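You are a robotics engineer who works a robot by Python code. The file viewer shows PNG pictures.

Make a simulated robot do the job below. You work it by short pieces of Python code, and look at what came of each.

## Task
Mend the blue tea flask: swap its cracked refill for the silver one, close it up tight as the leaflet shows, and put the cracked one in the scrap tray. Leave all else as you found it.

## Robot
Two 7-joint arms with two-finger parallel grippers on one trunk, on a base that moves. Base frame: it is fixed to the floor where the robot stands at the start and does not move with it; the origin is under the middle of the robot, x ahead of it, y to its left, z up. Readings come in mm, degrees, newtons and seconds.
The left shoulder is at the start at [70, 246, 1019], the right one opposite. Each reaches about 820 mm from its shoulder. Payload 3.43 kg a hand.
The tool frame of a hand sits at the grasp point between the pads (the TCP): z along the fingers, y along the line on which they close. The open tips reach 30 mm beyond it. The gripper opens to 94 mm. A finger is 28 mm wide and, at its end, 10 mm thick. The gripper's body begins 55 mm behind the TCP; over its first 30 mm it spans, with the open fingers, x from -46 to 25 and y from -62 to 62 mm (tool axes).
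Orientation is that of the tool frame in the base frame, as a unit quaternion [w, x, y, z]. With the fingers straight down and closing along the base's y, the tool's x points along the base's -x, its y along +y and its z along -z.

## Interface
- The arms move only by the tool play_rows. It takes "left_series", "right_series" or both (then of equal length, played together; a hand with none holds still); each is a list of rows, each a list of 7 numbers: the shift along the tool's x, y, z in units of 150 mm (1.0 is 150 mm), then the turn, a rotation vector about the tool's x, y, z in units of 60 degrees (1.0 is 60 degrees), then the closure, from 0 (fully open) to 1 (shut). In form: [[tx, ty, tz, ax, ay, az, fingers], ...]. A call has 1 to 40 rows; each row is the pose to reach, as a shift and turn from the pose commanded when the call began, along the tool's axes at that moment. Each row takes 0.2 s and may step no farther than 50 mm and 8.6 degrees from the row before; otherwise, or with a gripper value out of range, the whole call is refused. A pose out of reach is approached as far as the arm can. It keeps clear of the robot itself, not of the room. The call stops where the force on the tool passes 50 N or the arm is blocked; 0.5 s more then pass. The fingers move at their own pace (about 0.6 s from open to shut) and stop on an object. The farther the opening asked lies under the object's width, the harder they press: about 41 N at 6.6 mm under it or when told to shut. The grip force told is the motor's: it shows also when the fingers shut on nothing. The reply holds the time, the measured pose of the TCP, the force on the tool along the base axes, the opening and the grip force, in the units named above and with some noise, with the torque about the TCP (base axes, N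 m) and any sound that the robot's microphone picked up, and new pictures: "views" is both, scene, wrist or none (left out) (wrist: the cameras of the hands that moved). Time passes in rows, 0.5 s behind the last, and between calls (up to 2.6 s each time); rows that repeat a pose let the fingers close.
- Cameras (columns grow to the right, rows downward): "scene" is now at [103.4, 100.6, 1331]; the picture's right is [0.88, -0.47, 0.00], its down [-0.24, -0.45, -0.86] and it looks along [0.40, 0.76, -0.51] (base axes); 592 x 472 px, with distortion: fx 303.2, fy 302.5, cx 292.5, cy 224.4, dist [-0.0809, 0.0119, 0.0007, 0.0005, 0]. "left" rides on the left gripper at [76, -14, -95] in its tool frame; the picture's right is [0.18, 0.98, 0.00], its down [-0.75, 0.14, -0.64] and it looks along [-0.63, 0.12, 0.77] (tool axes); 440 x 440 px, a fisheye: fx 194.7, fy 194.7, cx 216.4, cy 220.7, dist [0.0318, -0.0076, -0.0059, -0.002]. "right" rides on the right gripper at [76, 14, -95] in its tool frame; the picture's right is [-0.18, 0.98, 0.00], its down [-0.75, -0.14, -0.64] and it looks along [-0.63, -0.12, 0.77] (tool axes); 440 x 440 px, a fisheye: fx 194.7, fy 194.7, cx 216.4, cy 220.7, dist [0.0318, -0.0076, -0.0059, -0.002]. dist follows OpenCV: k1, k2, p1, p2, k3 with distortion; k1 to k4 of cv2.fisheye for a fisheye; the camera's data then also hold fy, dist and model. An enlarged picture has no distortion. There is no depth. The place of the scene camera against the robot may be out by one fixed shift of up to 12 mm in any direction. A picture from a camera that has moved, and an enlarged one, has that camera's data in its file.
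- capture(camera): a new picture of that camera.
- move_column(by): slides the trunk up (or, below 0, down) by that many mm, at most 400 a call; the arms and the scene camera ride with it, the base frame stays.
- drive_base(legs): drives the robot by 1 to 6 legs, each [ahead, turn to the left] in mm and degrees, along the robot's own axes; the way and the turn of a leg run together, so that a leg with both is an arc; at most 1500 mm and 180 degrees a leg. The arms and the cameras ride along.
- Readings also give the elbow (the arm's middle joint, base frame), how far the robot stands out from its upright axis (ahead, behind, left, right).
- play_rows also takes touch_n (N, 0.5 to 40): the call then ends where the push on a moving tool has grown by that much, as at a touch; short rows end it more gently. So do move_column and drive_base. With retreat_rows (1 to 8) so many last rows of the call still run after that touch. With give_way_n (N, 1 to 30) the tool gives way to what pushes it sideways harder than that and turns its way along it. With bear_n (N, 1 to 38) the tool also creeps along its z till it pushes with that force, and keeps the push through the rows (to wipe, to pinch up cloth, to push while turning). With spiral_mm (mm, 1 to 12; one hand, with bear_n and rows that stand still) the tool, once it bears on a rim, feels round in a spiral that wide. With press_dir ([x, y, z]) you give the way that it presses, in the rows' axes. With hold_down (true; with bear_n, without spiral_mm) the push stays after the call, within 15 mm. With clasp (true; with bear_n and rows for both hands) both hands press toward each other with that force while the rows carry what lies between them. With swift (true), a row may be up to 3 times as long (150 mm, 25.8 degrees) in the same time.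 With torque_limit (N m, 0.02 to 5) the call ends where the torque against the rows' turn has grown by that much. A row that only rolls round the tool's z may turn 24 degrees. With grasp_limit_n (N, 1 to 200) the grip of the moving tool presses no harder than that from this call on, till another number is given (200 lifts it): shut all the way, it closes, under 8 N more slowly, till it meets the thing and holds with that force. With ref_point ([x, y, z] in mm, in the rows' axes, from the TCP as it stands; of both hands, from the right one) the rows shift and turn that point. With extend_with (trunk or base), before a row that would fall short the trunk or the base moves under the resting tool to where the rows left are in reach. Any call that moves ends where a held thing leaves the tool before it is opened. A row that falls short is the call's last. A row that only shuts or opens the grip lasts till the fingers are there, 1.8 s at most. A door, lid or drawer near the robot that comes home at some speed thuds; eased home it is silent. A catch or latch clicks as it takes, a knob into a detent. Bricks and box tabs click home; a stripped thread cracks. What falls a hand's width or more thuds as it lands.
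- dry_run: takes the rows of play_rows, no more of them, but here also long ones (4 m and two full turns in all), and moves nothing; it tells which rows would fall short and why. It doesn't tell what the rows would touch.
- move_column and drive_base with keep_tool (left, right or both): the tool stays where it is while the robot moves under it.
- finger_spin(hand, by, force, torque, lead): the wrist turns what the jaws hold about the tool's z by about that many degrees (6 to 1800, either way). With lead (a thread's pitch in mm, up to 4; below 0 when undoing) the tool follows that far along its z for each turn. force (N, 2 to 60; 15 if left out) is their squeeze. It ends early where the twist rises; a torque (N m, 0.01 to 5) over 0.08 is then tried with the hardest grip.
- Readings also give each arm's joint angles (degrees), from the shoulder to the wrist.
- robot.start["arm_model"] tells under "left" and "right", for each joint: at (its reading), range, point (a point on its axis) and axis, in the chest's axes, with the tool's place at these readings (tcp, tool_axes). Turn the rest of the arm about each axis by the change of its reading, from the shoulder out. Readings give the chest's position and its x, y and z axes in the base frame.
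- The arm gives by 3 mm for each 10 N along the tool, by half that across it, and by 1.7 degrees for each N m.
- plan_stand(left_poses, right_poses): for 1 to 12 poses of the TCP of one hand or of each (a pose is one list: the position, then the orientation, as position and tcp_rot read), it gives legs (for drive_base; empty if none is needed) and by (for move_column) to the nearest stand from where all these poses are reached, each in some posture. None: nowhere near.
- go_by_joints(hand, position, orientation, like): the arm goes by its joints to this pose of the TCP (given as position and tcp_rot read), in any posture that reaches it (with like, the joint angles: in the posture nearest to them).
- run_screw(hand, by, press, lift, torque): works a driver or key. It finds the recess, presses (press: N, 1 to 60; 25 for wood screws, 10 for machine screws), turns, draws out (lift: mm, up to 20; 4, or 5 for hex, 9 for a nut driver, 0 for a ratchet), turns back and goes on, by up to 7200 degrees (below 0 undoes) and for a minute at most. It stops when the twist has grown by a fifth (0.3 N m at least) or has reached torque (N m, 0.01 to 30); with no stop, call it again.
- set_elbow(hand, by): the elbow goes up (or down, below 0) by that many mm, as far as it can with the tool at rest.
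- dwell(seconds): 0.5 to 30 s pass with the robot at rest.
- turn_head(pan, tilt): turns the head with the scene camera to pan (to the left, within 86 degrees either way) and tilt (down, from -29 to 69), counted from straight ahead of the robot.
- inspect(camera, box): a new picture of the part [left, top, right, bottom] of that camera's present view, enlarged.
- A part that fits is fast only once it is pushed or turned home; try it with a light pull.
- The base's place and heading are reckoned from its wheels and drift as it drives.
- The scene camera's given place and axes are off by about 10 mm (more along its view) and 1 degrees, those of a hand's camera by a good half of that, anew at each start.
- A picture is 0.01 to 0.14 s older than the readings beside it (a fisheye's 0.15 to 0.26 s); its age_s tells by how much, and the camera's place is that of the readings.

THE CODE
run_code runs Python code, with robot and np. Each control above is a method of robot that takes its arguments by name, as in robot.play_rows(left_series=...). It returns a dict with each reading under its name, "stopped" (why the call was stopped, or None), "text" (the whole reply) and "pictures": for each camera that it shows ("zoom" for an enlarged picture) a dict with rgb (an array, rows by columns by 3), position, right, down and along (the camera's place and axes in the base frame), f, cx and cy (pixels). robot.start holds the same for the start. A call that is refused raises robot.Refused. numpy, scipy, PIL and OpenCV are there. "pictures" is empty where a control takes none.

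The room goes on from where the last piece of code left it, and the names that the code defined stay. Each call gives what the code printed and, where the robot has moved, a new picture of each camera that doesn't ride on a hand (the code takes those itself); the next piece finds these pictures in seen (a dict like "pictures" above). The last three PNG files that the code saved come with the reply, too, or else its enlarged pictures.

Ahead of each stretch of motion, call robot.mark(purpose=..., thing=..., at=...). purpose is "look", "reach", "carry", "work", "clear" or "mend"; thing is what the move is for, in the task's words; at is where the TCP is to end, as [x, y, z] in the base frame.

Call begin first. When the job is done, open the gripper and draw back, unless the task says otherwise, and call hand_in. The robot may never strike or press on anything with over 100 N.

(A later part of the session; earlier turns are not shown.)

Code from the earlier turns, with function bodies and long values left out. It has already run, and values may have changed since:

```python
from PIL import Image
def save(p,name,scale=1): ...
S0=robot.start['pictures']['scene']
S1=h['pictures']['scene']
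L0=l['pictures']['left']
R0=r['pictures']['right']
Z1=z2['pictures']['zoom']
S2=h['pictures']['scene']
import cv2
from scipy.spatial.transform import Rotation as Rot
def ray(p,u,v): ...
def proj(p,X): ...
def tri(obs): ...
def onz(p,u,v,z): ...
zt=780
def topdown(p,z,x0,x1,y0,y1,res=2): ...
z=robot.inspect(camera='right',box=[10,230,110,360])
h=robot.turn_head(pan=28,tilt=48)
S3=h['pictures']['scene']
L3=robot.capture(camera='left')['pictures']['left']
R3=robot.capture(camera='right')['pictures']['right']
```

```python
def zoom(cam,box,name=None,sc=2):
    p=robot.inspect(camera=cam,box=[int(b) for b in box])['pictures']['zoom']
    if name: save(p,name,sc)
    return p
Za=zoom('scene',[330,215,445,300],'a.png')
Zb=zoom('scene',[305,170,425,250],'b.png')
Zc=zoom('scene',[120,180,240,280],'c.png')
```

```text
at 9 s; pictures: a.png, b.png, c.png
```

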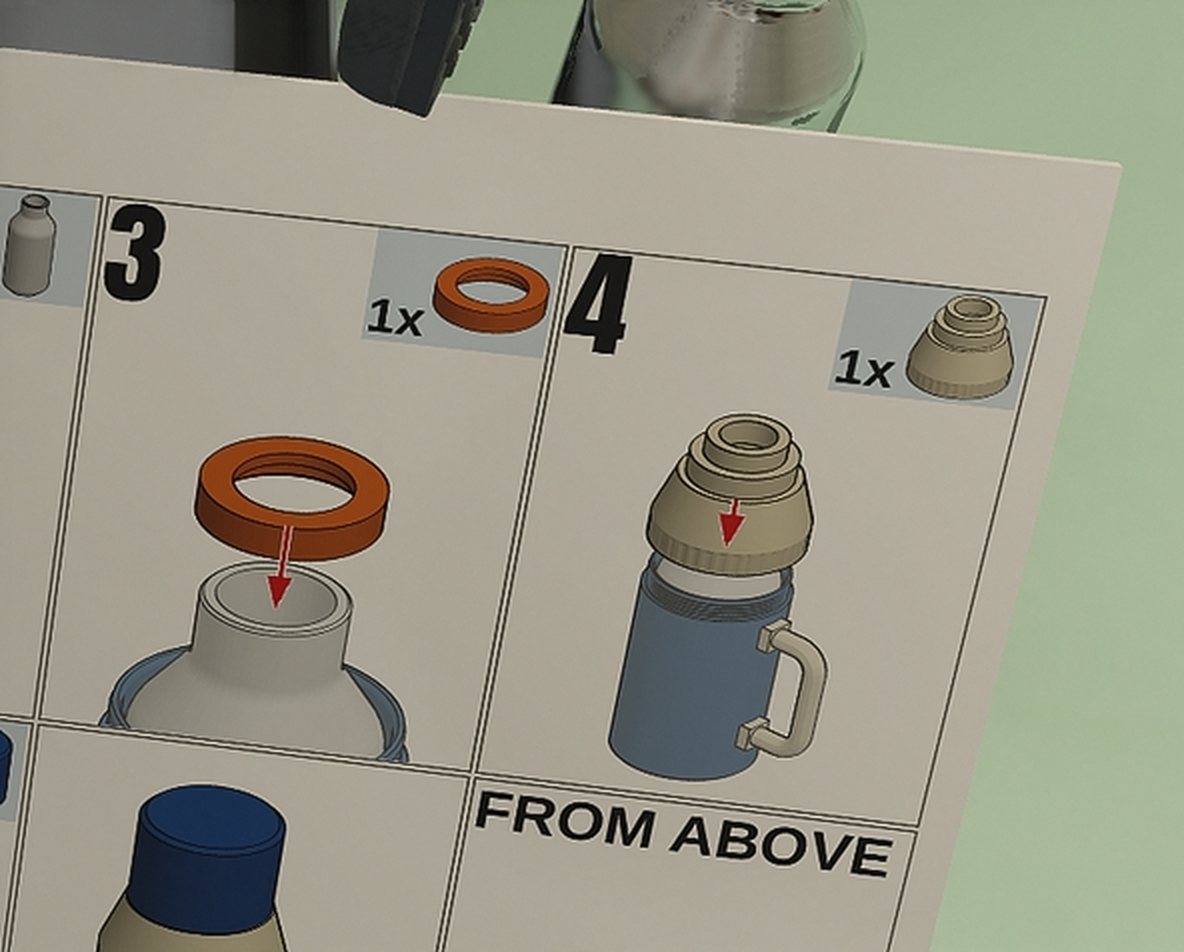

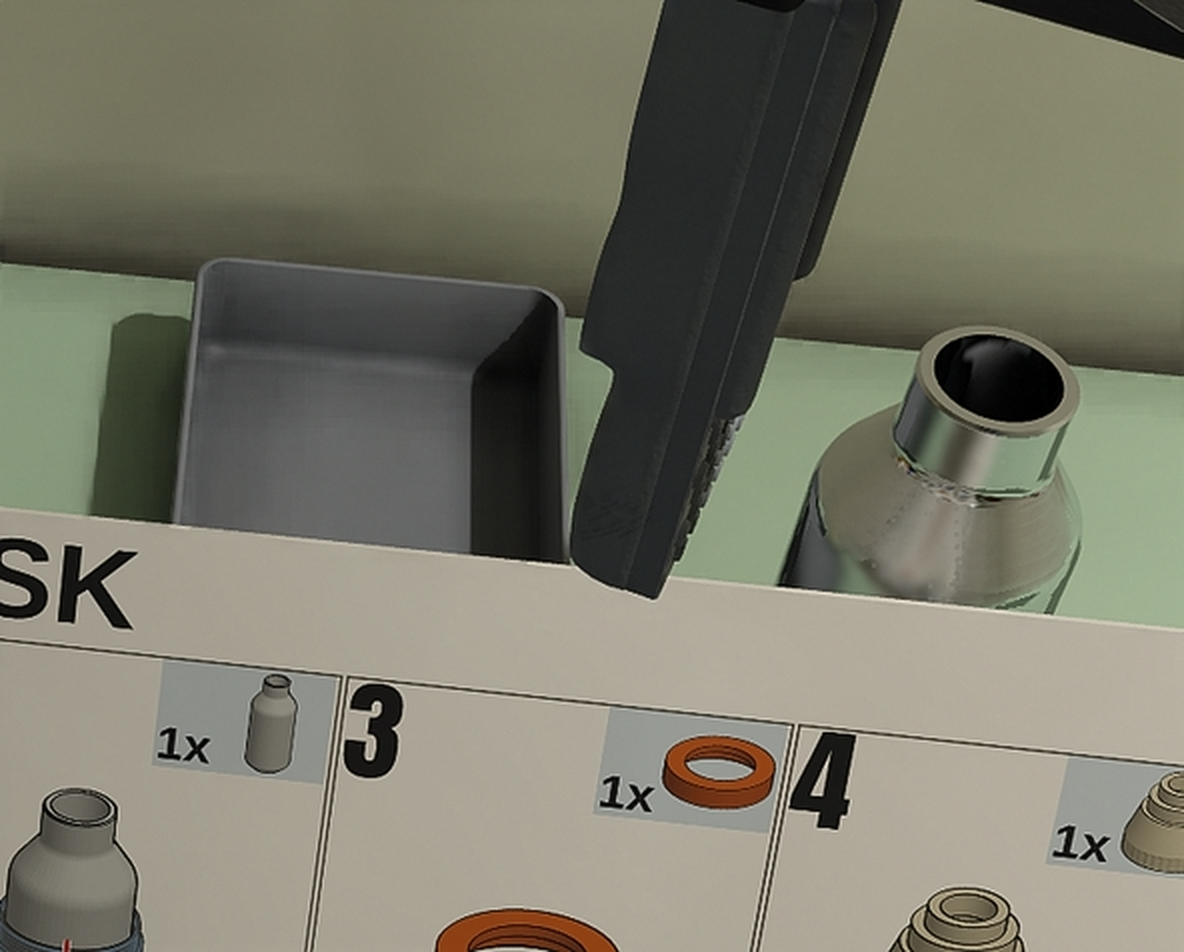

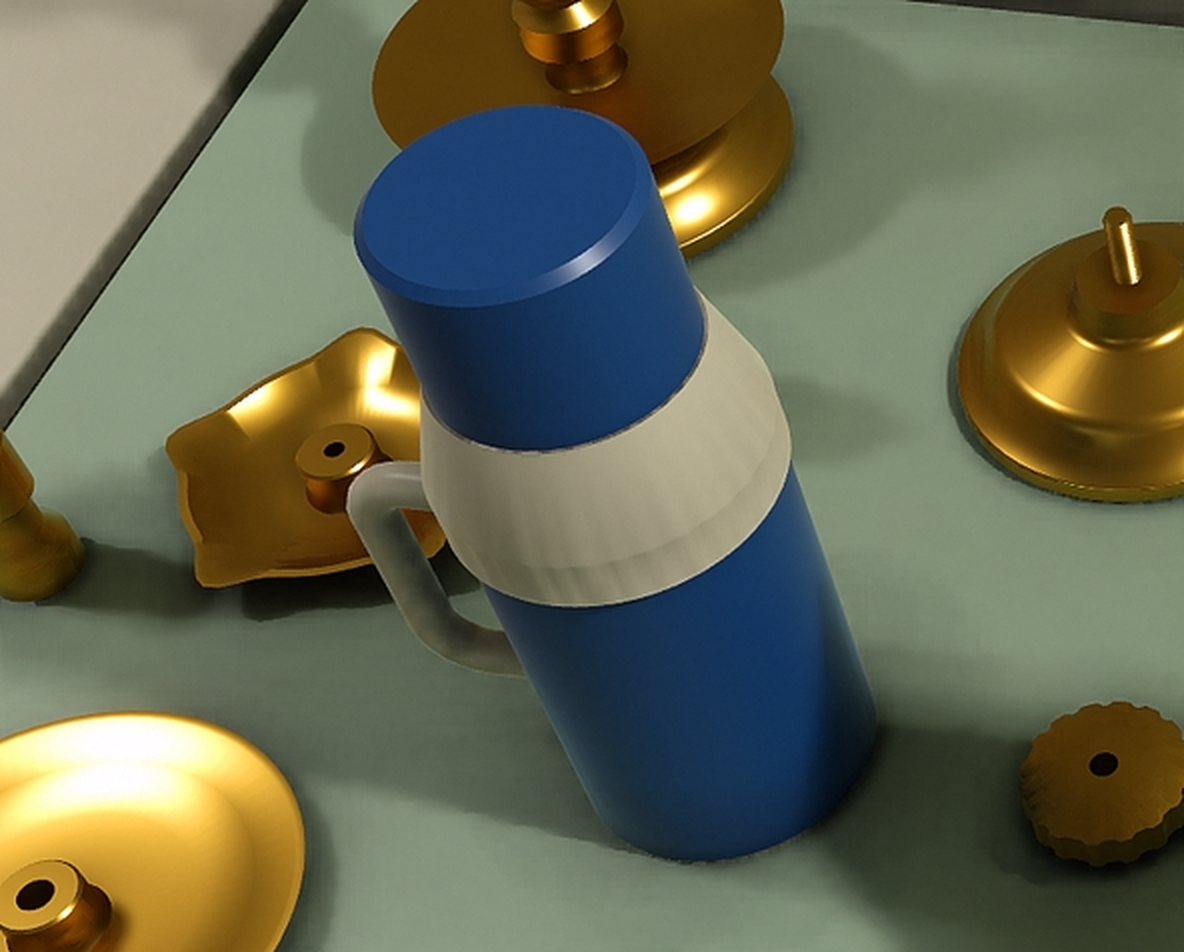

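```python
np.set_printoptions(precision=1,suppress=True)
def H(u,v): return (u+0.5)/2-0.5,(v+0.5)/2-0.5
def T(*a): return tri([(p,*H(u,v)) for p,u,v in a])
th=np.radians(19.8); nn=np.array([np.cos(th),np.sin(th),0]); tt=np.array([-np.sin(th),np.cos(th),0])
def show(n,r): print(n,r[0],'n,t',np.array([r[0]@nn,r[0]@tt]),r[1])
show('cup top',T((Zc,502,198),(Z1,420,180),(L3,346,473),(R3,803,303)))
show('cup top scene',T((Zc,502,198),(Z1,420,180)))
show('gear',T((Zc,1103,763),(Z1,1025,634)))
show('dish',T((Zc,35,894),(Z1,20,908),(L3,468,313),(L0,486,396),(R3,776,186)))
show('dish scene',T((Zc,35,894),(Z1,20,908)))
show('pin',T((Zc,1117,213),(Z1,1021,247)))
show('star',T((Zc,334,449),(L3,472,406),(L0,484,501)))
show('refill top',T((Zb,998,378),(R3,486,488),(L3,124,523)))
show('leaf TL',T((S3,496,415),(S1,324,419),(R3,714,347),(R0,830,472),(L0,136,644)))
show('leaf TR',T((S3,878,454),(R3,424,466),(L3,56,497)))
show('leaf BL',T((S3,491,640),(S1,355,749),(R3,609,201),(L3,234,313),(L0,160,387)))
show('leaf BL scene',T((S3,491,640),(S1,355,749)))
show('leaf BR scene',T((S3,821,680),(S1,803,714)))
show('lamp top',T((S3,301,208),(S1,79,240)))
show('table BR',T((S3,1143,433),(S1,1038,404)))
show('spindle top',T((S3,210,425),(L3,535,413)))
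for n,p,u,v,z in [('tray BL',Zb,205,260,820),('tray BR',Zb,562,292,820),('tray fl BL',Zb,200,350,782),('tray fl BR',Zb,475,375,782),('spindle2',L3,421,432,780),('lamp base',L3,461,472,780),('tableBL',S3,303,348,780),('leafback',L3,257,372,780)]:
    X=onz(p,*H(u,v),z); print(n,X,X@nn,X@tt)
Za=zoom('scene',[243,222,343,287],'a.png')
Zb2=zoom('scene',[243,272,335,335],'b.png')
Zc2=zoom('left',[130,110,300,280],'c.png')
```

```text
cup top [ 455.6  539.5 1031.4] n,t [611.4 353.3] [10.7  6.1  7.8 11.9]
cup top scene [ 464.3  557.7 1028.2] n,t [625.8 367.5] [0.6 0.6]
gear [511.9 442.  793.2] n,t [631.4 242.5] [2. 2.]
dish [306.9 670.7 814.8] n,t [515.9 527.1] [11.   4.7  1.8  6.2  9.1]
dish scene [317.6 706.2 791.2] n,t [538.1 556.9] [0.7 0.7]
pin [670.5 537.6 858.4] n,t [813.  278.6] [1.8 1.8]
star [467.5 717.3 814.9] n,t [682.9 516.5] [18.3  2.8 16.3]
refill top [776.1  38.5 977.7] n,t [ 743.3 -226.6] [16.6  9.9  9. ]
leaf TL [ 510.5  350.2 1046.3] n,t [599.  156.5] [11.   9.2  3.8  4.  12.9]
leaf TR [ 640.7  -41.4 1048.2] n,t [ 588.8 -256. ] [16.   8.8  9.5]
leaf BL [367.2 302.4 794.1] n,t [447.9 160.1] [7.5 6.1 4.1 2.8 7.4]
leaf BL scene [381.4 315.1 772.9] n,t [465.6 167.3] [1.3 1.3]
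leaf BR scene [513.9 -84.1 798.5] n,t [ 455.1 -253.2] [3.8 3.8]
lamp top [ 654.7  767.3 1147.6] n,t [875.9 500.2] [0.7 0.7]
table BR [1183.3 -491.7  820.8] n,t [ 946.8 -863.5] [3.2 3.2]
spindle top [390.5 775.2 937.7] n,t [630.  597.1] [9. 9.]
tray BL [911.9 321.9 820. ] 967.0101088223654 -5.989992372887165
tray BR [956.2 200.8 820. ] 967.7203055882106 -134.9524232100392
tray fl BL [905.9 317.9 782. ] 960.0395955329582 -7.729668135824772
tray fl BR [941.1 222.4 782. ] 960.8279861283312 -109.51243868019823
spindle2 [565.8 642.7 780. ] 750.0413932169528 413.00018405601594
lamp base [654.9 741.5 780. ] 867.3513713501227 475.78264898497605
tableBL [709.  990.4 780. ] 1002.6214636931533 691.7001869001859
leafback [483.3 329.3 780. ] 566.3045166058756 146.1263587991335
at 9 s; pictures: a.png, b.png, c.png
```

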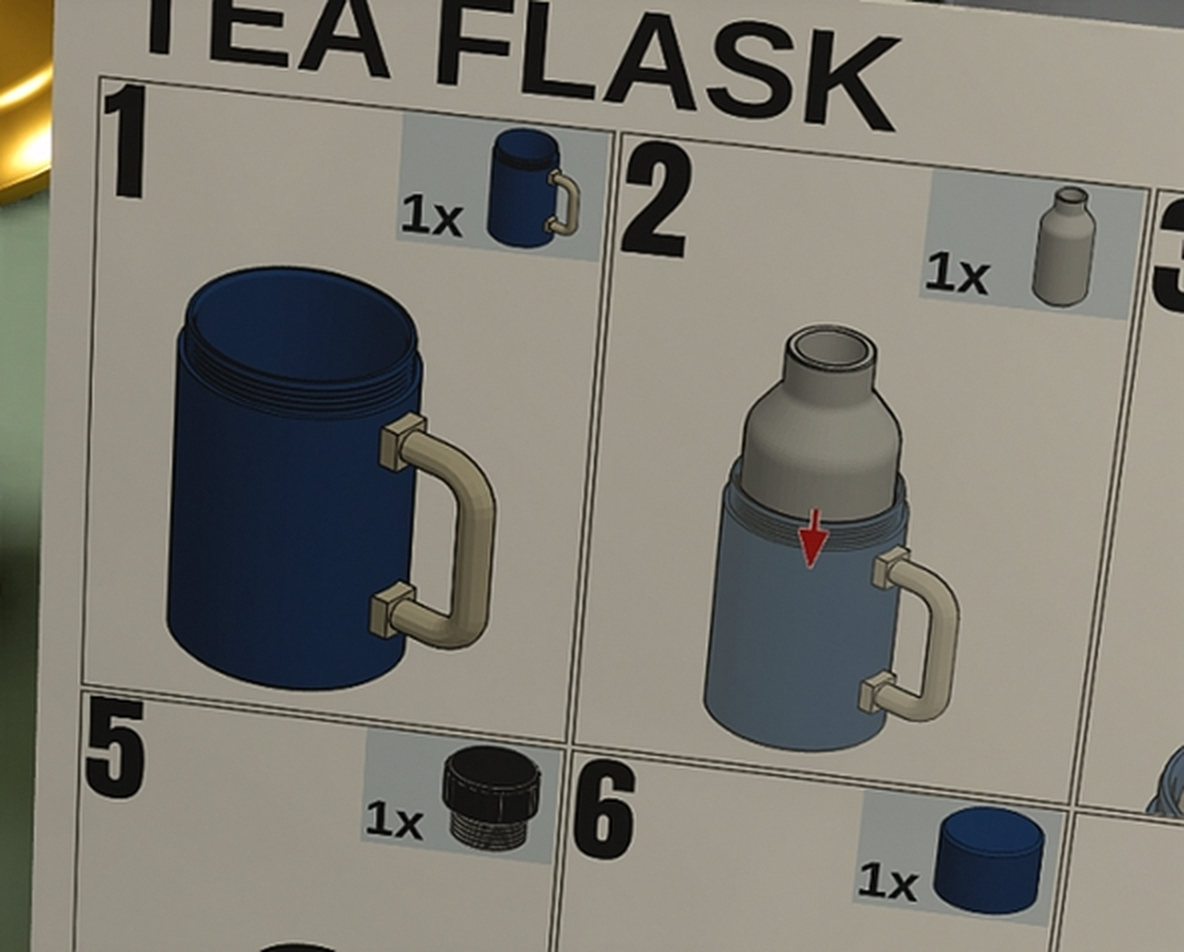

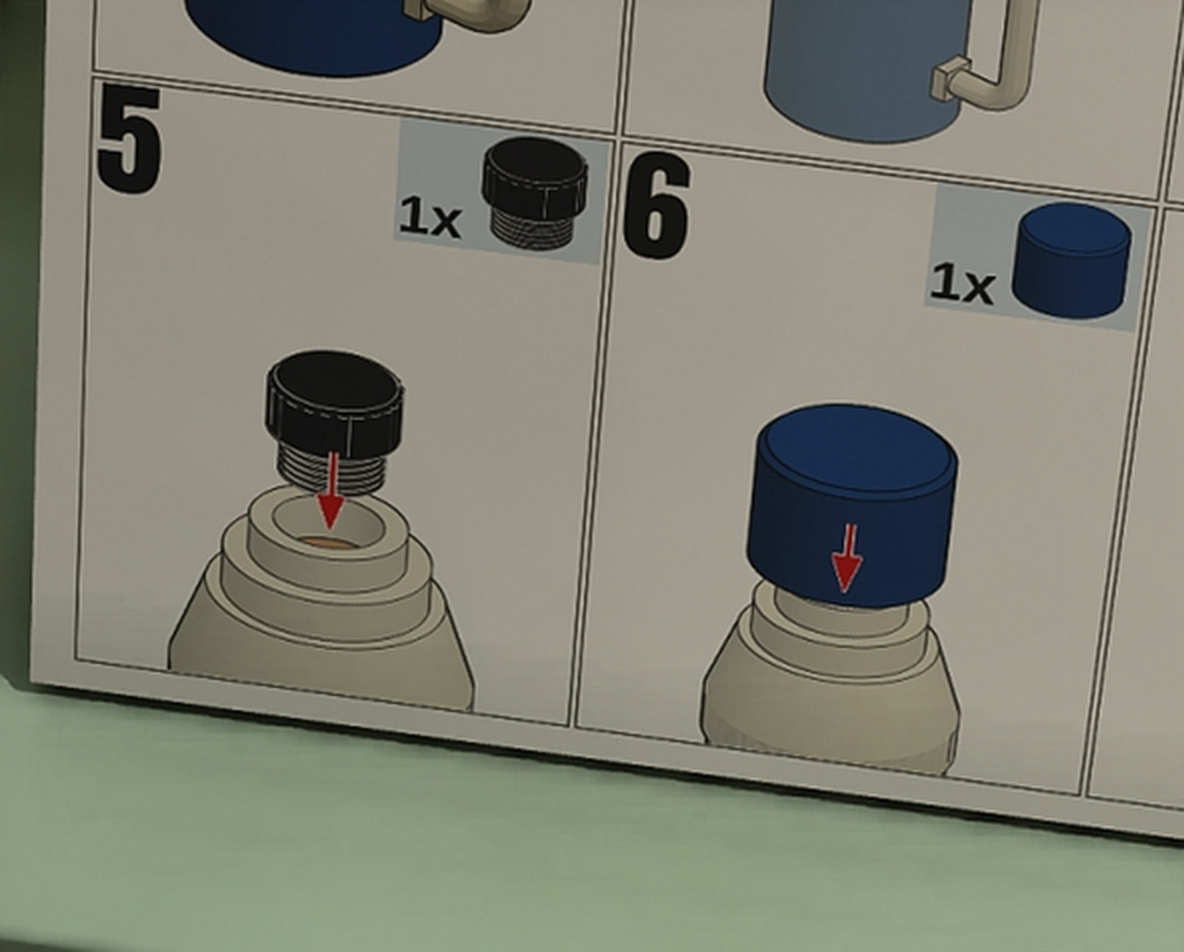

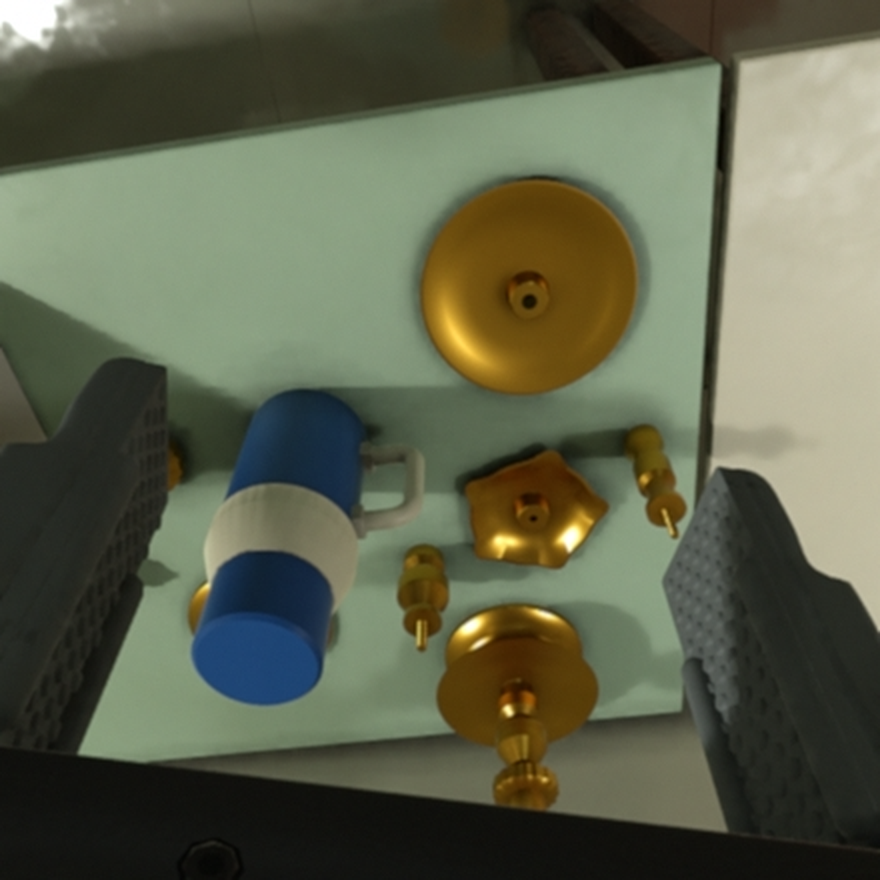

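```python
from scipy.optimize import least_squares
AM=robot.start['arm_model']
def fk(hand,q,full=False):
    m=AM[hand]; R=np.eye(3); p=np.zeros(3); pts=[]
    for i in range(7):
        a=np.array(m['axis'][i]); a/=np.linalg.norm(a); c=np.array(m['point'][i])
        pts.append(R@c+p)
        Ri=Rot.from_rotvec(a*np.radians(q[i]-m['at'][i])).as_matrix()
        p=R@(c-Ri@c)+p; R=R@Ri
    P=R@np.array(m['tcp'])+p; A=R@np.array(m['tool_axes']).T
    return (P,A,np.array(pts)) if full else (P,A)
def ik(hand,P,A,q0):
    rg=np.array(AM[hand]['range'])
    q0=np.clip(q0,rg[:,0]+1,rg[:,1]-1)
    def f(q):
        p,a=fk(hand,q); return np.r_[(p-P),200*Rot.from_matrix(a@A.T).as_rotvec(),0.003*(q-q0)]
    s=least_squares(f,q0,bounds=(rg[:,0],rg[:,1]),max_nfev=60); return s.x,np.linalg.norm(s.fun[:6])
def Rz(d): return Rot.from_euler('z',d,degrees=True).as_matrix()
DOWN=np.diag([-1.,1,-1])
def Rdown(yaw): return Rz(yaw)@DOWN     # yaw 0: camera toward -x
def Rside(az,tilt):   # fingers along azimuth az, tilted down, camera up
    z=np.array([np.cos(np.radians(az))*np.cos(np.radians(tilt)),np.sin(np.radians(az))*np.cos(np.radians(tilt)),-np.sin(np.radians(tilt))])
    y=np.cross(z,[0,0,1.]); y/=np.linalg.norm(y); x=np.cross(y,z); return np.stack([x,y,z],1)
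def NT(n,t,z): return n*nn+t*tt+np.array([0,0,z])
def quat(A): q=Rot.from_matrix(A).as_quat(); return [float(q[3]),float(q[0]),float(q[1]),float(q[2])]
def mat(q): return Rot.from_quat([q[1],q[2],q[3],q[0]]).as_matrix()
def pose(P,A): return [float(x) for x in P]+quat(A)
LP=[pose(NT(615,358,868),Rside(19.8-45,10)),pose(NT(530,443,890),Rside(19.8-45,10))]
RP=[pose(NT(615,358,1010),Rdown(20)),pose(NT(615,358,1160),Rdown(20)),pose(NT(755,-227,965),Rdown(20)),pose(NT(755,-227,1200),Rdown(20)),pose(NT(850,-70,970),Rdown(20)),pose(NT(470,250,810),Rdown(20))]
print(robot.plan_stand(left_poses=LP,right_poses=RP)['text'])
# flask dims from zooms
def radius_at(p,c,u,v):
    o,d=ray(p,*H(u,v)); n_=np.cross(d,[0,0,1]); n_/=np.linalg.norm(n_); return (c-o)@n_
c=np.array([464.3,557.7,1028.])
for nm,p,a,b in [('cup',Zc,(372,280),(668,220)),('body',Zc,(540,710),(840,590)),('shoulder',Zc,(440,520),(788,430)),('cup',Z1,(320,293),(598,208)),('body',Z1,(530,672),(790,535))]:
    print(nm,radius_at(p,c,*a),radius_at(p,c,*b))
show('handle upper bend',T((Zc,375,500),(Z1,355,505)))
show('handle lower bend',T((Zc,440,630),(Z1,432,615)))
show('handle L',(onz(Zc2,*H(412,510),895),0)); show('handle L root',(onz(Zc2,*H(358,522),895),0));show('handle Ll',(onz(Zc2,*H(412,452),815),0)); show('handle Ll root',(onz(Zc2,*H(365,457),815),0))
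```

```text
legs: [[0.0, 53.1], [375.0, 0.0], [0.0, -38.1]]
by: 0.0
cup 37.50226705319113 -36.29393069497185
body 47.44043559822973 -47.036139566095954
shoulder 48.647460047875704 -47.93517089257787
cup 35.90888991955649 -39.977437330299935
body 43.86563853372844 -48.75213702307427
handle upper bend [439.6 643.5 885.8] n,t [631.6 456.5] [0.2 0.2]
handle lower bend [435.1 634.7 833. ] n,t [624.4 449.8] [1. 1.]
handle L [430.1 616.4 895. ] n,t [613.5 434.2] 0
handle L root [446.4 582.3 895. ] n,t [617.3 396.7] 0
handle Ll [434.3 614.3 815. ] n,t [616.7 430.8] 0
handle Ll root [445.  580.7 815. ] n,t [615.4 395.7] 0
at 9 s; pictures: scene
```

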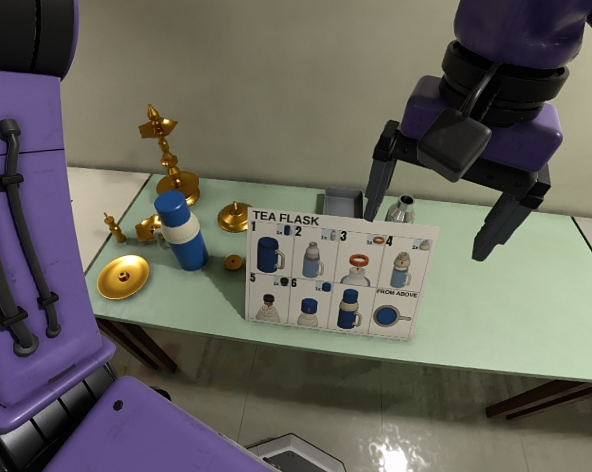

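```python
for hand in('left','right'):
    pts=np.array(AM[hand]['point']); print(hand,np.linalg.norm(pts[3]-pts[1]),np.linalg.norm(pts[5]-pts[3]))
    q=np.array(AM[hand]['at']); q[3]=2; P,A,pp=fk(hand,q,True); print('max',np.linalg.norm(pp[5]-pp[1]))
    q[3]=144; P,A,pp=fk(hand,q,True); print('min',np.linalg.norm(pp[5]-pp[1]))
tg=[('left','handle',NT(617,440,885),Rside(19.8-90,35)),('left','pre',NT(617,510,950),Rside(19.8-90,35)),('right','flask',NT(615,358,1000),Rdown(40)),('right','flaskhi',NT(615,358,1150),Rdown(40)),('right','refill',NT(755,-227,975),Rdown(20)),('right','refillhi',NT(755,-227,1100),Rdown(20)),('right','tray',NT(850,-70,975),Rdown(20)),('right','park',NT(460,280,815),Rdown(40)),('right','park2',NT(460,400,815),Rdown(40))]
for (n0,t0,ph,zc) in [(200,260,10,1200),(220,240,10,1200),(200,240,20,1200),(230,240,15,1249),(250,230,0,1200)]:
    C=NT(n0,t0,zc); Rc=Rz(19.8+ph); print('stand',n0,t0,ph,zc)
    for hand,nm,P,A in tg:
        q,e=ik(hand,Rc.T@(P-C),Rc.T@A,np.array(AM[hand]['at']))
        _,_,pp=fk(hand,q,True); el=Rc@pp[3]+C
        print('  ',nm,q,round(e,1),'d',round(np.linalg.norm(pp[5]-pp[1])),'elbow',np.array([el@nn,el@tt,el[2]]))
```

```text
left 291.05061415499534 335.8096037935783
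max 624.9754317991767
min 252.8699964107737
right 291.0320600896059 335.818656420396
max 624.9588401530341
min 252.95348352132524
stand 200 260 10 1200
   handle [116.6  -5.1  -5.6  99.6  96.2 -77.5  39.3] 0.0 d 449 elbow [ 497.3  539.2 1302.7]
   pre [125.6  -0.1 -13.  101.5  91.1 -87.9  47.1] 0.0 d 442 elbow [ 473.4  564.2 1345.2]
   flask [ 112.1   12.5   66.9  100.2   85.7   82.4 -134.1] 0.0 d 447 elbow [ 585.5   41.3 1297.7]
   flaskhi [ 124.9   14.3   75.9   94.4   92.1  101.2 -147.5] 0.0 d 469 elbow [ 555.6   28.  1358.7]
   refill [ 158.9   60.2   -9.7   95.7   90.    61.5 -172. ] 51.9 d 464 elbow [ 431.9 -207.1 1319.5]
   refillhi [ 170.    50.2  -10.9   96.9   94.    71.7 -172. ] 77.9 d 460 elbow [ 410.  -182.8 1373.1]
   tray [ 120.7   51.1   35.9   78.5   90.    75.1 -172. ] 27.4 d 522 elbow [ 526.2 -150.6 1279. ]
   park [ 88.2  15.3  54.4 123.4  46.5  72.6 -95.8] 0.0 d 350 elbow [ 601.5   26.7 1174.1]
   park2 [ 89.   -7.3  58.3 101.   63.   69.7 -98.7] 0.0 d 444 elbow [ 580.3  139.4 1179.3]
stand 220 240 10 1200
   handle [117.4  -2.8  -7.4 103.   95.2 -78.2  36.2] 0.0 d 436 elbow [ 514.2  531.4 1307.3]
   pre [126.5   1.8 -15.5 104.1  89.8 -89.   44.6] 0.0 d 432 elbow [ 488.9  554.5 1349. ]
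   flask [ 112.8    8.4   67.3   99.6   87.3   81.3 -130.7] 0.0 d 449 elbow [ 602.3   41.6 1301.9]
   flaskhi [ 124.9   10.9   77.5   93.9   92.8  100.8 -144.1] 0.0 d 470 elbow [ 574.    25.3 1360.4]
   refill [ 163.6   60.2  -12.9  100.3   90.    62.8 -172. ] 42.4 d 447 elbow [ 441.6 -229.6 1324.3]
   refillhi [ 170.    47.3  -11.3   99.8   96.9   72.4 -172. ] 72.3 d 449 elbow [ 430.3 -193.2 1384.1]
   tray [ 122.1   51.8   36.1   82.2   90.    76.9 -172. ] 16.2 d 510 elbow [ 542.6 -173.4 1282. ]
   park [ 85.2  11.2  56.9 121.9  44.8  76.1 -94. ] 0.0 d 357 elbow [ 619.3   28.1 1159.8]
   park2 [ 86.7 -11.2  59.8  98.1  61.7  72.2 -97.9] 0.0 d 455 elbow [ 591.   137.9 1169. ]
stand 200 240 20 1200
   handle [112.8 -13.8  -4.   87.7  95.3 -82.6  48.4] 0.0 d 492 elbow [ 459.2  524.8 1282. ]
   pre [120.6  -7.7  -8.8  88.8  91.7 -93.   55.5] 0.0 d 488 elbow [ 439.9  552.6 1321.1]
   flask [ 112.6   22.8   65.6  107.1   82.5   83.2 -127.2] 0.0 d 420 elbow [ 624.8   39.3 1295.4]
   flaskhi [ 126.5   24.1   73.7  101.4   91.   101.6 -140.9] 0.0 d 443 elbow [ 594.5   23.3 1357.5]
   refill [ 170.    50.5  -35.   101.4  104.3   50.2 -172. ] 51.3 d 443 elbow [ 480.4 -169.5 1364.1]
   refillhi [ 170.    31.6  -34.1  103.3  115.7   54.5 -172. ] 90.8 d 435 elbow [ 468.2 -101.2 1429.9]
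   tray [ 139.4   62.3   16.5   86.7   90.    75.2 -172. ] 17.1 d 495 elbow [ 543.5 -165.9 1289.2]
   park [ 87.8  21.2  53.4 127.   43.1  73.5 -87.5] 0.0 d 334 elbow [ 639.1   50.  1171.7]
   park2 [ 91.2  -1.8  56.4 104.5  63.5  67.1 -90.2] 0.0 d 430 elbow [ 609.9  162.9 1189.7]
stand 230 240 15 1249
   handle [107.7  -7.5  -5.7  93.8  96.3 -77.4  35.6] 0.0 d 471 elbow [ 516.   535.3 1308.6]
   pre [117.   -2.2 -12.   96.7  91.6 -87.3  42.4] 0.0 d 460 elbow [ 497.   561.  1354.8]
   flask [ 108.1   13.4   63.7  105.5   81.    76.6 -121.6] 0.0 d 427 elbow [ 640.1   52.  1326.1]
   flaskhi [ 121.1   17.6   74.9  104.1   89.5   94.7 -134. ] 0.0 d 432 elbow [ 616.1   25.9 1389.6]
   refill [ 170.    62.   -28.8  101.6   92.1   54.6 -172. ] 33.8 d 442 elbow [ 474.6 -221.2 1365.9]
   refillhi [ 170.    39.4  -28.2  105.7  109.    55.3 -172. ] 66.9 d 426 elbow [ 472.5 -151.6 1456. ]
   tray [ 123.4   59.7   29.1   85.6   90.    71.8 -172. ] 5.3 d 499 elbow [ 565.9 -176.2 1314.6]
   park [ 78.9  12.4  51.8 119.   37.2  73.1 -86.8] 0.0 d 370 elbow [ 640.9   54.4 1175.8]
   park2 [ 81.8 -10.1  54.2  96.2  57.8  67.3 -90.6] 0.0 d 462 elbow [ 608.1  163.3 1191.6]
stand 250 230 0 1200
   handle [121.1  10.3 -15.4 116.5  93.6 -75.4  23.3] 0.0 d 381 elbow [ 577.4  535.6 1322.1]
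   pre [131.8  12.4 -27.5 116.8  86.1 -86.9  33.4] 0.0 d 380 elbow [ 546.2  551.5 1366.9]
   flask [ 109.3   -5.    72.9   92.1   85.    84.9 -133.8] 0.0 d 477 elbow [ 592.6   37.1 1286.4]
   flaskhi [ 124.9   -2.9   81.4   86.3   94.7  100.5 -146.8] 0.0 d 497 elbow [ 558.4   27.6 1360.8]
   refill [ 143.9   55.7   11.2   99.1   90.    65.4 -172. ] 35.9 d 451 elbow [ 442.3 -252.4 1318.4]
   refillhi [ 162.6   53.1    8.2  102.8   90.    77.7 -172. ] 60.6 d 437 elbow [ 400.8 -245.5 1360.2]
   tray [ 113.5   39.6   46.9   78.7   90.    78.7 -172. ] 13.3 d 521 elbow [ 545.3 -184.1 1276. ]
   park [ 83.5  -1.2  58.7 116.4  46.9  77.7 -98.1] 0.0 d 381 elbow [ 605.2   15.2 1152. ]
   park2 [  82.8  -23.    61.2   91.1   60.8   75.9 -103.9] 0.0 d 481 elbow [ 572.4  120.7 1153.7]
at 9 s; pictures: none, as the robot has not moved
```

```python
CAL={}
CAL['S3leaf']=zoom('scene',[235,190,450,350]); CAL['R3leaf']=zoom('right',[180,80,380,260]); CAL['L3leaf']=zoom('left',[15,140,135,270]); CAL['R3flask']=zoom('right',[320,60,440,220]); CAL['S3fing']=zoom('scene',[350,100,570,275])
robot.mark(purpose="reach",thing="blue tea flask",at=[420,485,1335])
d=robot.drive_base(legs=[[0,70],[326,0],[0,-42]])
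print(d['text'])
h=robot.turn_head(pan=8,tilt=58)
S4=h['pictures']['scene']; save(S4,'s.png',2)
L4=robot.capture(camera='left')['pictures']['left']; R4=robot.capture(camera='right')['pictures']['right']
save(L4,'l.png',2); save(R4,'r.png',2)
st=h
```

```text
t: 16.6
left_position: [-19.5, 923.5, 1260.5]
left_tcp_rot: [0.0, -0.247, 0.969, 0.0]
left_contact_force: [-0.4, -0.6, -0.7]
left_ft_torque: [0.04, 0.0, -0.02]
left_opening: 93.8
left_grasp_force: 0.1
left_joint angles: [153.1, -2.4, -88.1, 107.5, 54.6, -90.3, -68.6]
left_elbow: [155.2, 640.0, 1505.8]
right_position: [408.9, 497.6, 1334.8]
right_tcp_rot: [0.0, -0.247, 0.969, 0.0]
right_contact_force: [0.7, -0.2, 0.3]
right_ft_torque: [0.01, -0.01, 0.0]
right_opening: 94.0
right_grasp_force: 0.0
right_joint angles: [140.3, 16.3, 82.8, 92.2, 98.5, 118.2, -144.5]
right_elbow: [470.0, 168.0, 1468.6]
trunk travel left (down, up): [-829.0, 11.0]
robot x, y, heading: [104.9, 312.5, 28.6]
stands out: [416.0, 272.0, 657.0, 361.0]
chest position: [101.3, 313.1, 1248.9]
chest axes: [[0.8784, 0.4779, 0.0], [-0.4779, 0.8784, -0.0004], [-0.0002, 0.0003, 1.0]]
head pan, tilt: [27.9, 48.0]
at 18 s; pictures: scene, s.png, l.png, r.png
```

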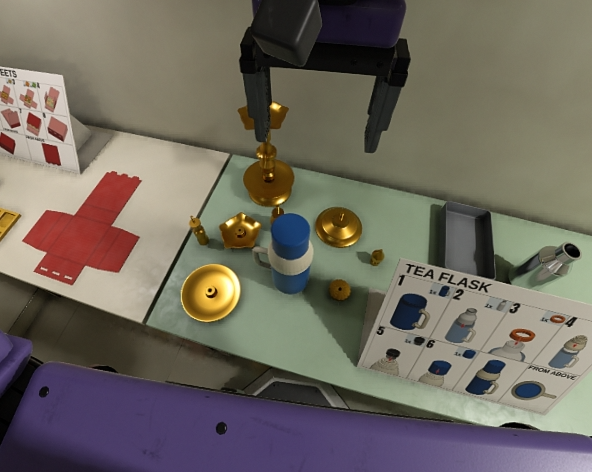

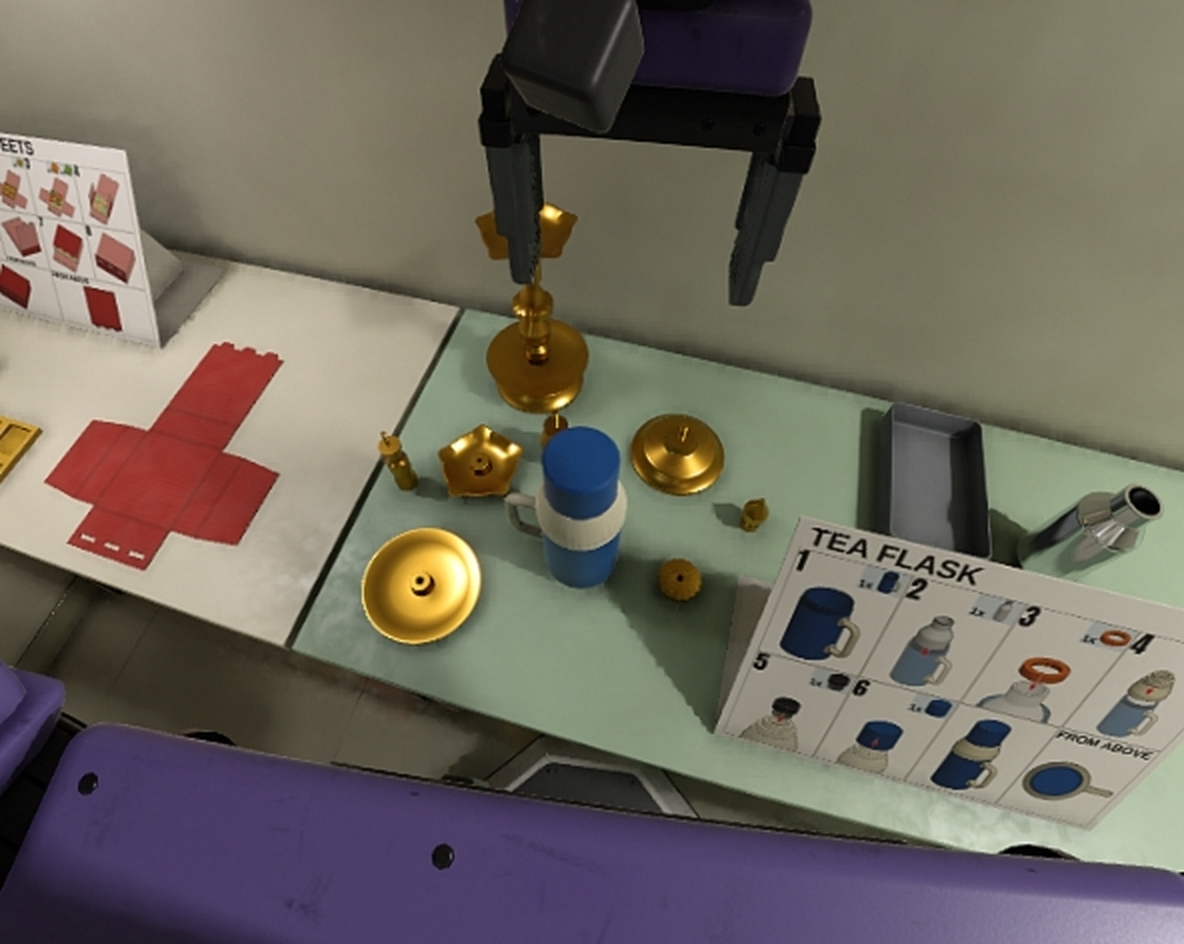

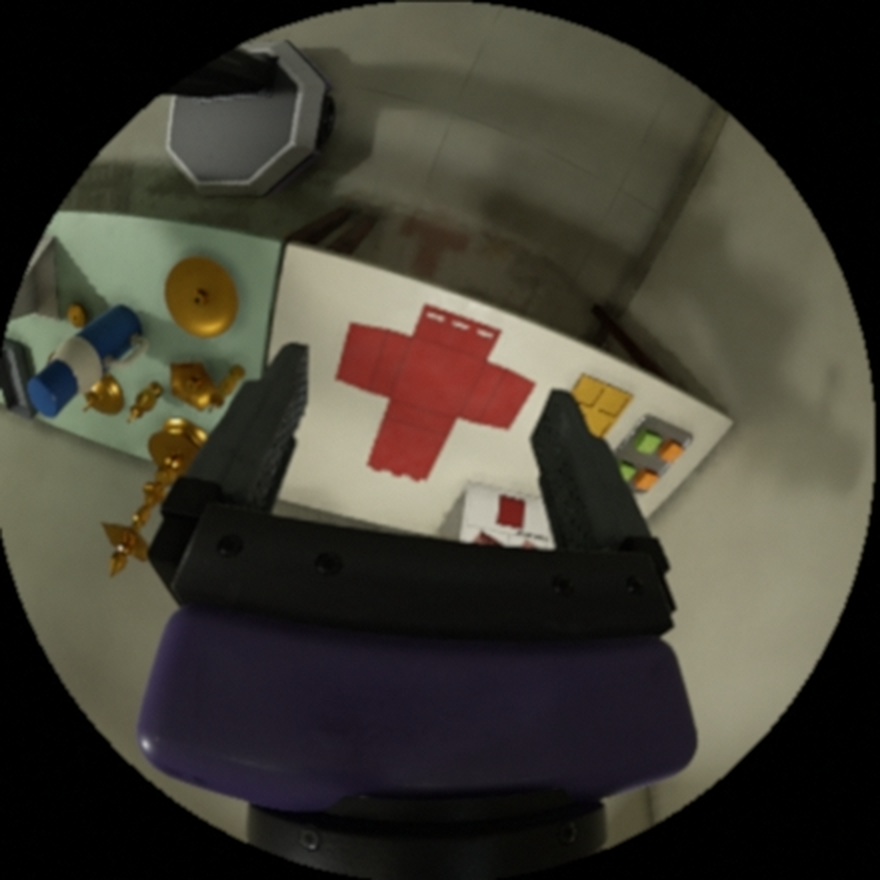

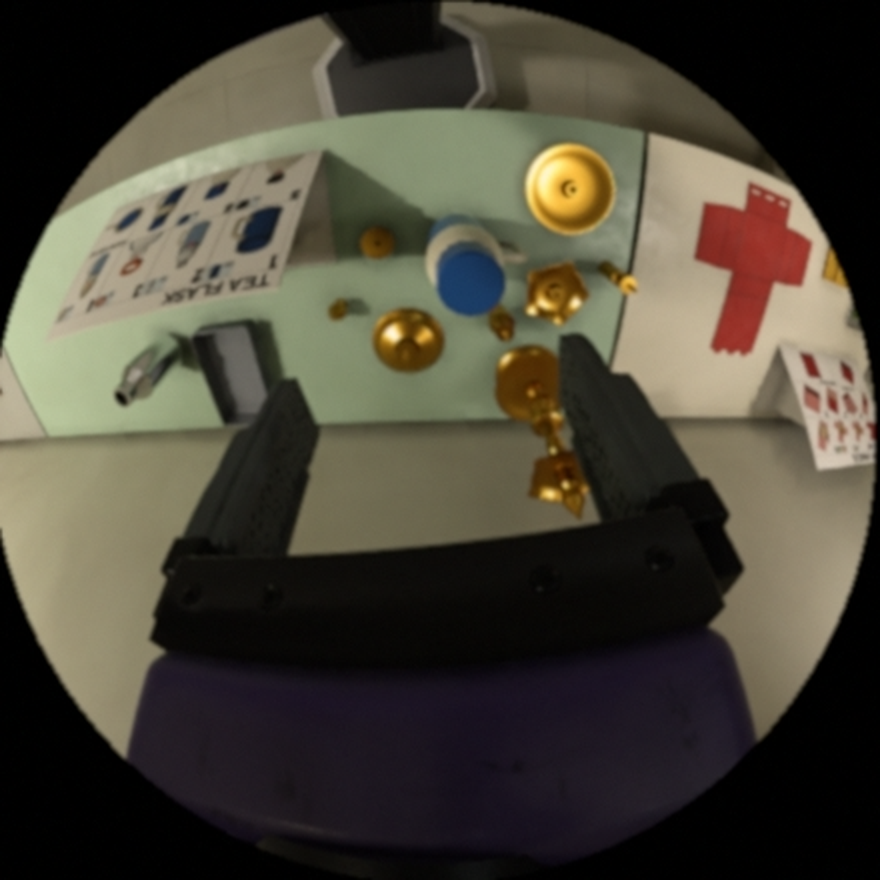

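```python
print(st['text'])
ZS4=zoom('scene',[175,185,395,335],'a.png')
ZR4=zoom('right',[150,50,330,200],'b.png')
ZL4=zoom('left',[5,100,150,245],'c.png')
```

```text
t: 17.8
left_position: [-19.2, 923.5, 1260.6]
left_tcp_rot: [0.0, -0.247, 0.969, 0.0]
left_contact_force: [-0.5, 0.1, 0.5]
left_ft_torque: [-0.02, 0.01, -0.02]
left_opening: 93.8
left_grasp_force: 0.1
left_joint angles: [153.1, -2.4, -88.1, 107.4, 54.6, -90.3, -68.6]
left_elbow: [155.2, 640.0, 1505.8]
right_position: [409.2, 497.5, 1334.8]
right_tcp_rot: [0.0, -0.247, 0.969, 0.0]
right_contact_force: [1.0, 0.7, 0.4]
right_ft_torque: [0.05, 0.02, 0.0]
right_opening: 94.0
right_grasp_force: 0.0
right_joint angles: [140.3, 16.3, 82.8, 92.2, 98.5, 118.2, -144.5]
right_elbow: [470.0, 168.0, 1468.6]
trunk travel left (down, up): [-829.0, 11.0]
robot x, y, heading: [104.9, 312.5, 28.6]
stands out: [417.0, 272.0, 657.0, 362.0]
chest position: [101.5, 313.0, 1248.9]
chest axes: [[0.8785, 0.4778, -0.0001], [-0.4778, 0.8785, -0.0003], [0.0, 0.0003, 1.0]]
head pan, tilt: [7.9, 57.9]
at 18 s; pictures: a.png, b.png, c.png
```

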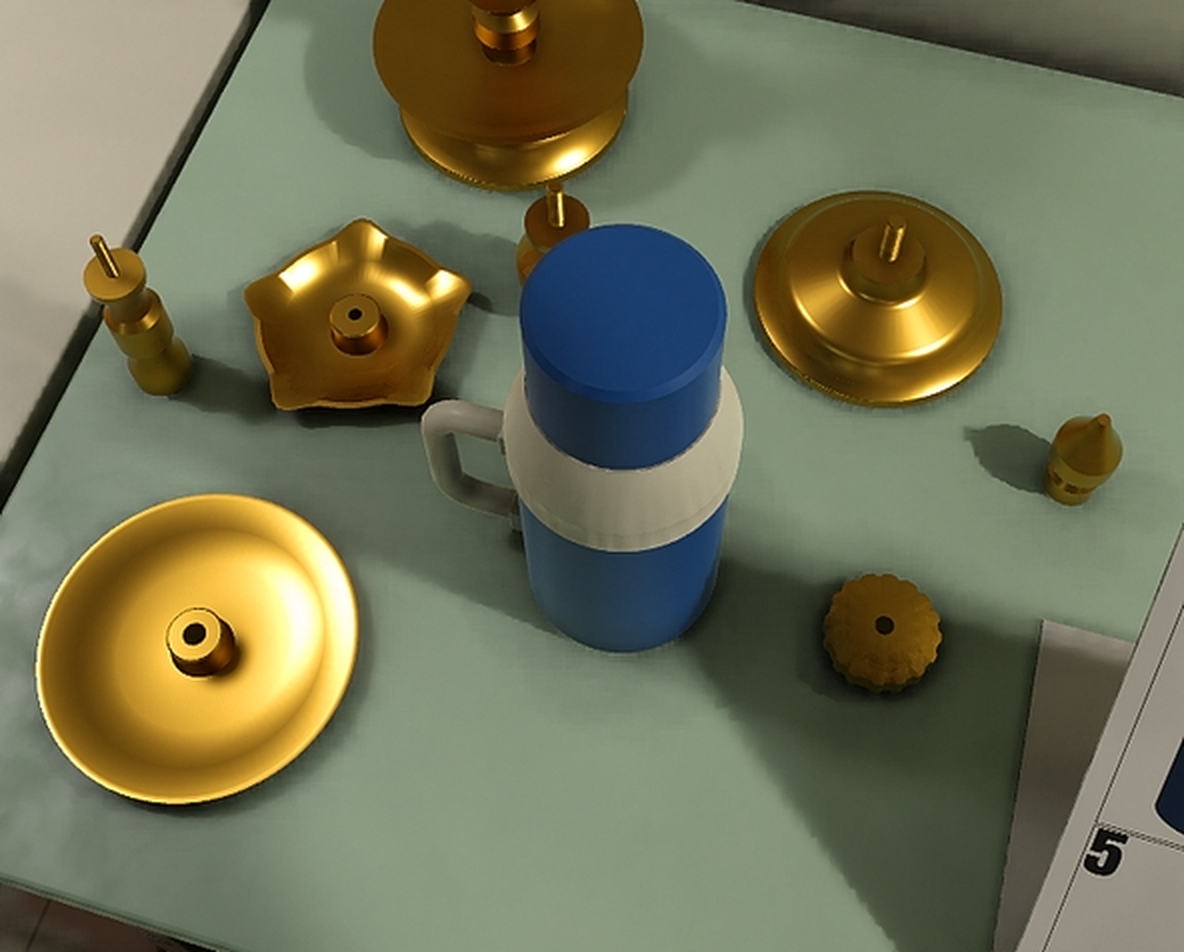

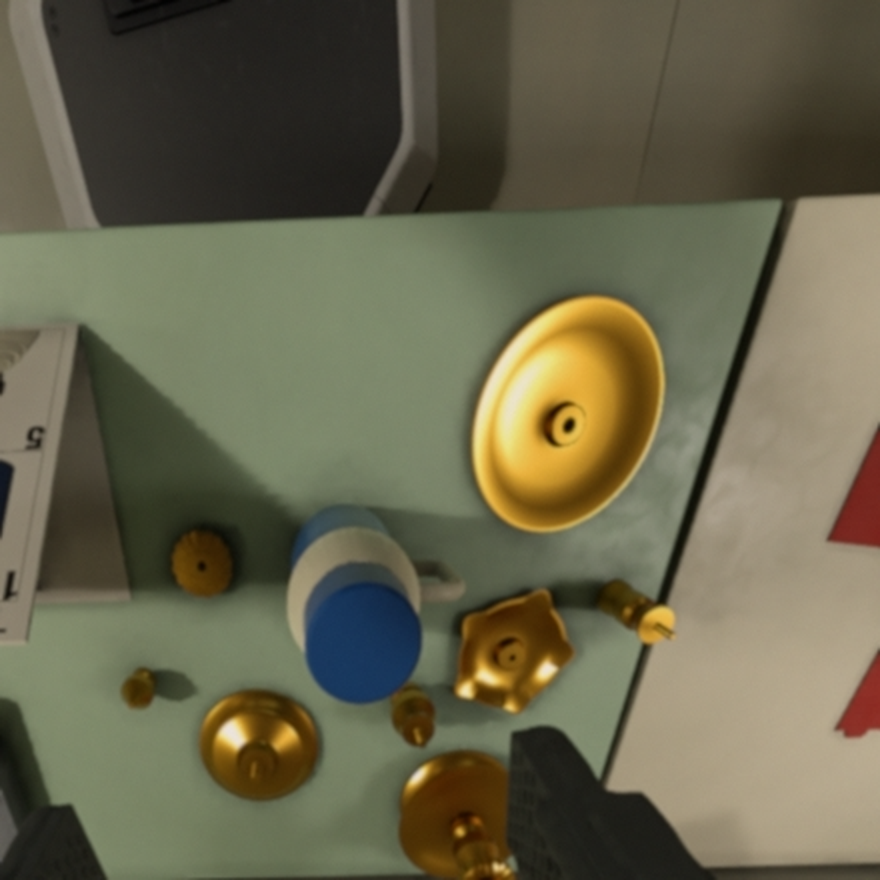

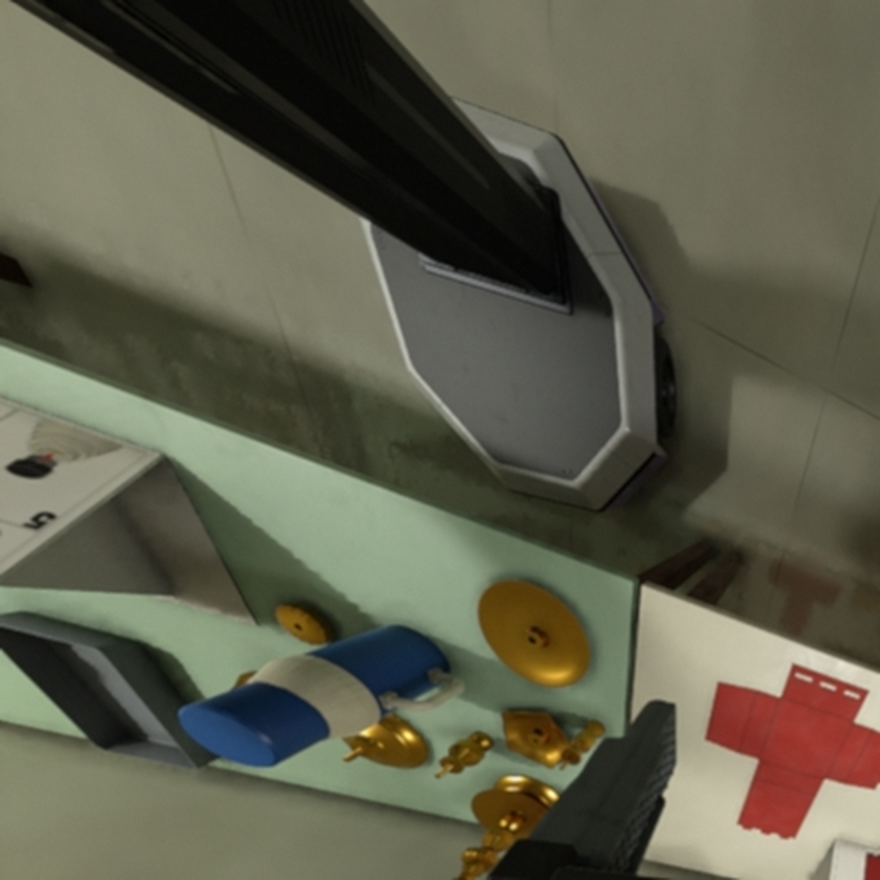

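```python
ZS4b=zoom('scene',[390,185,592,330],'a.png')
ZR4b=zoom('right',[15,65,180,230],'b.png')
ZS4c=zoom('scene',[235,205,345,300],'c.png')
```

```text
at 18 s; pictures: a.png, b.png, c.png
```

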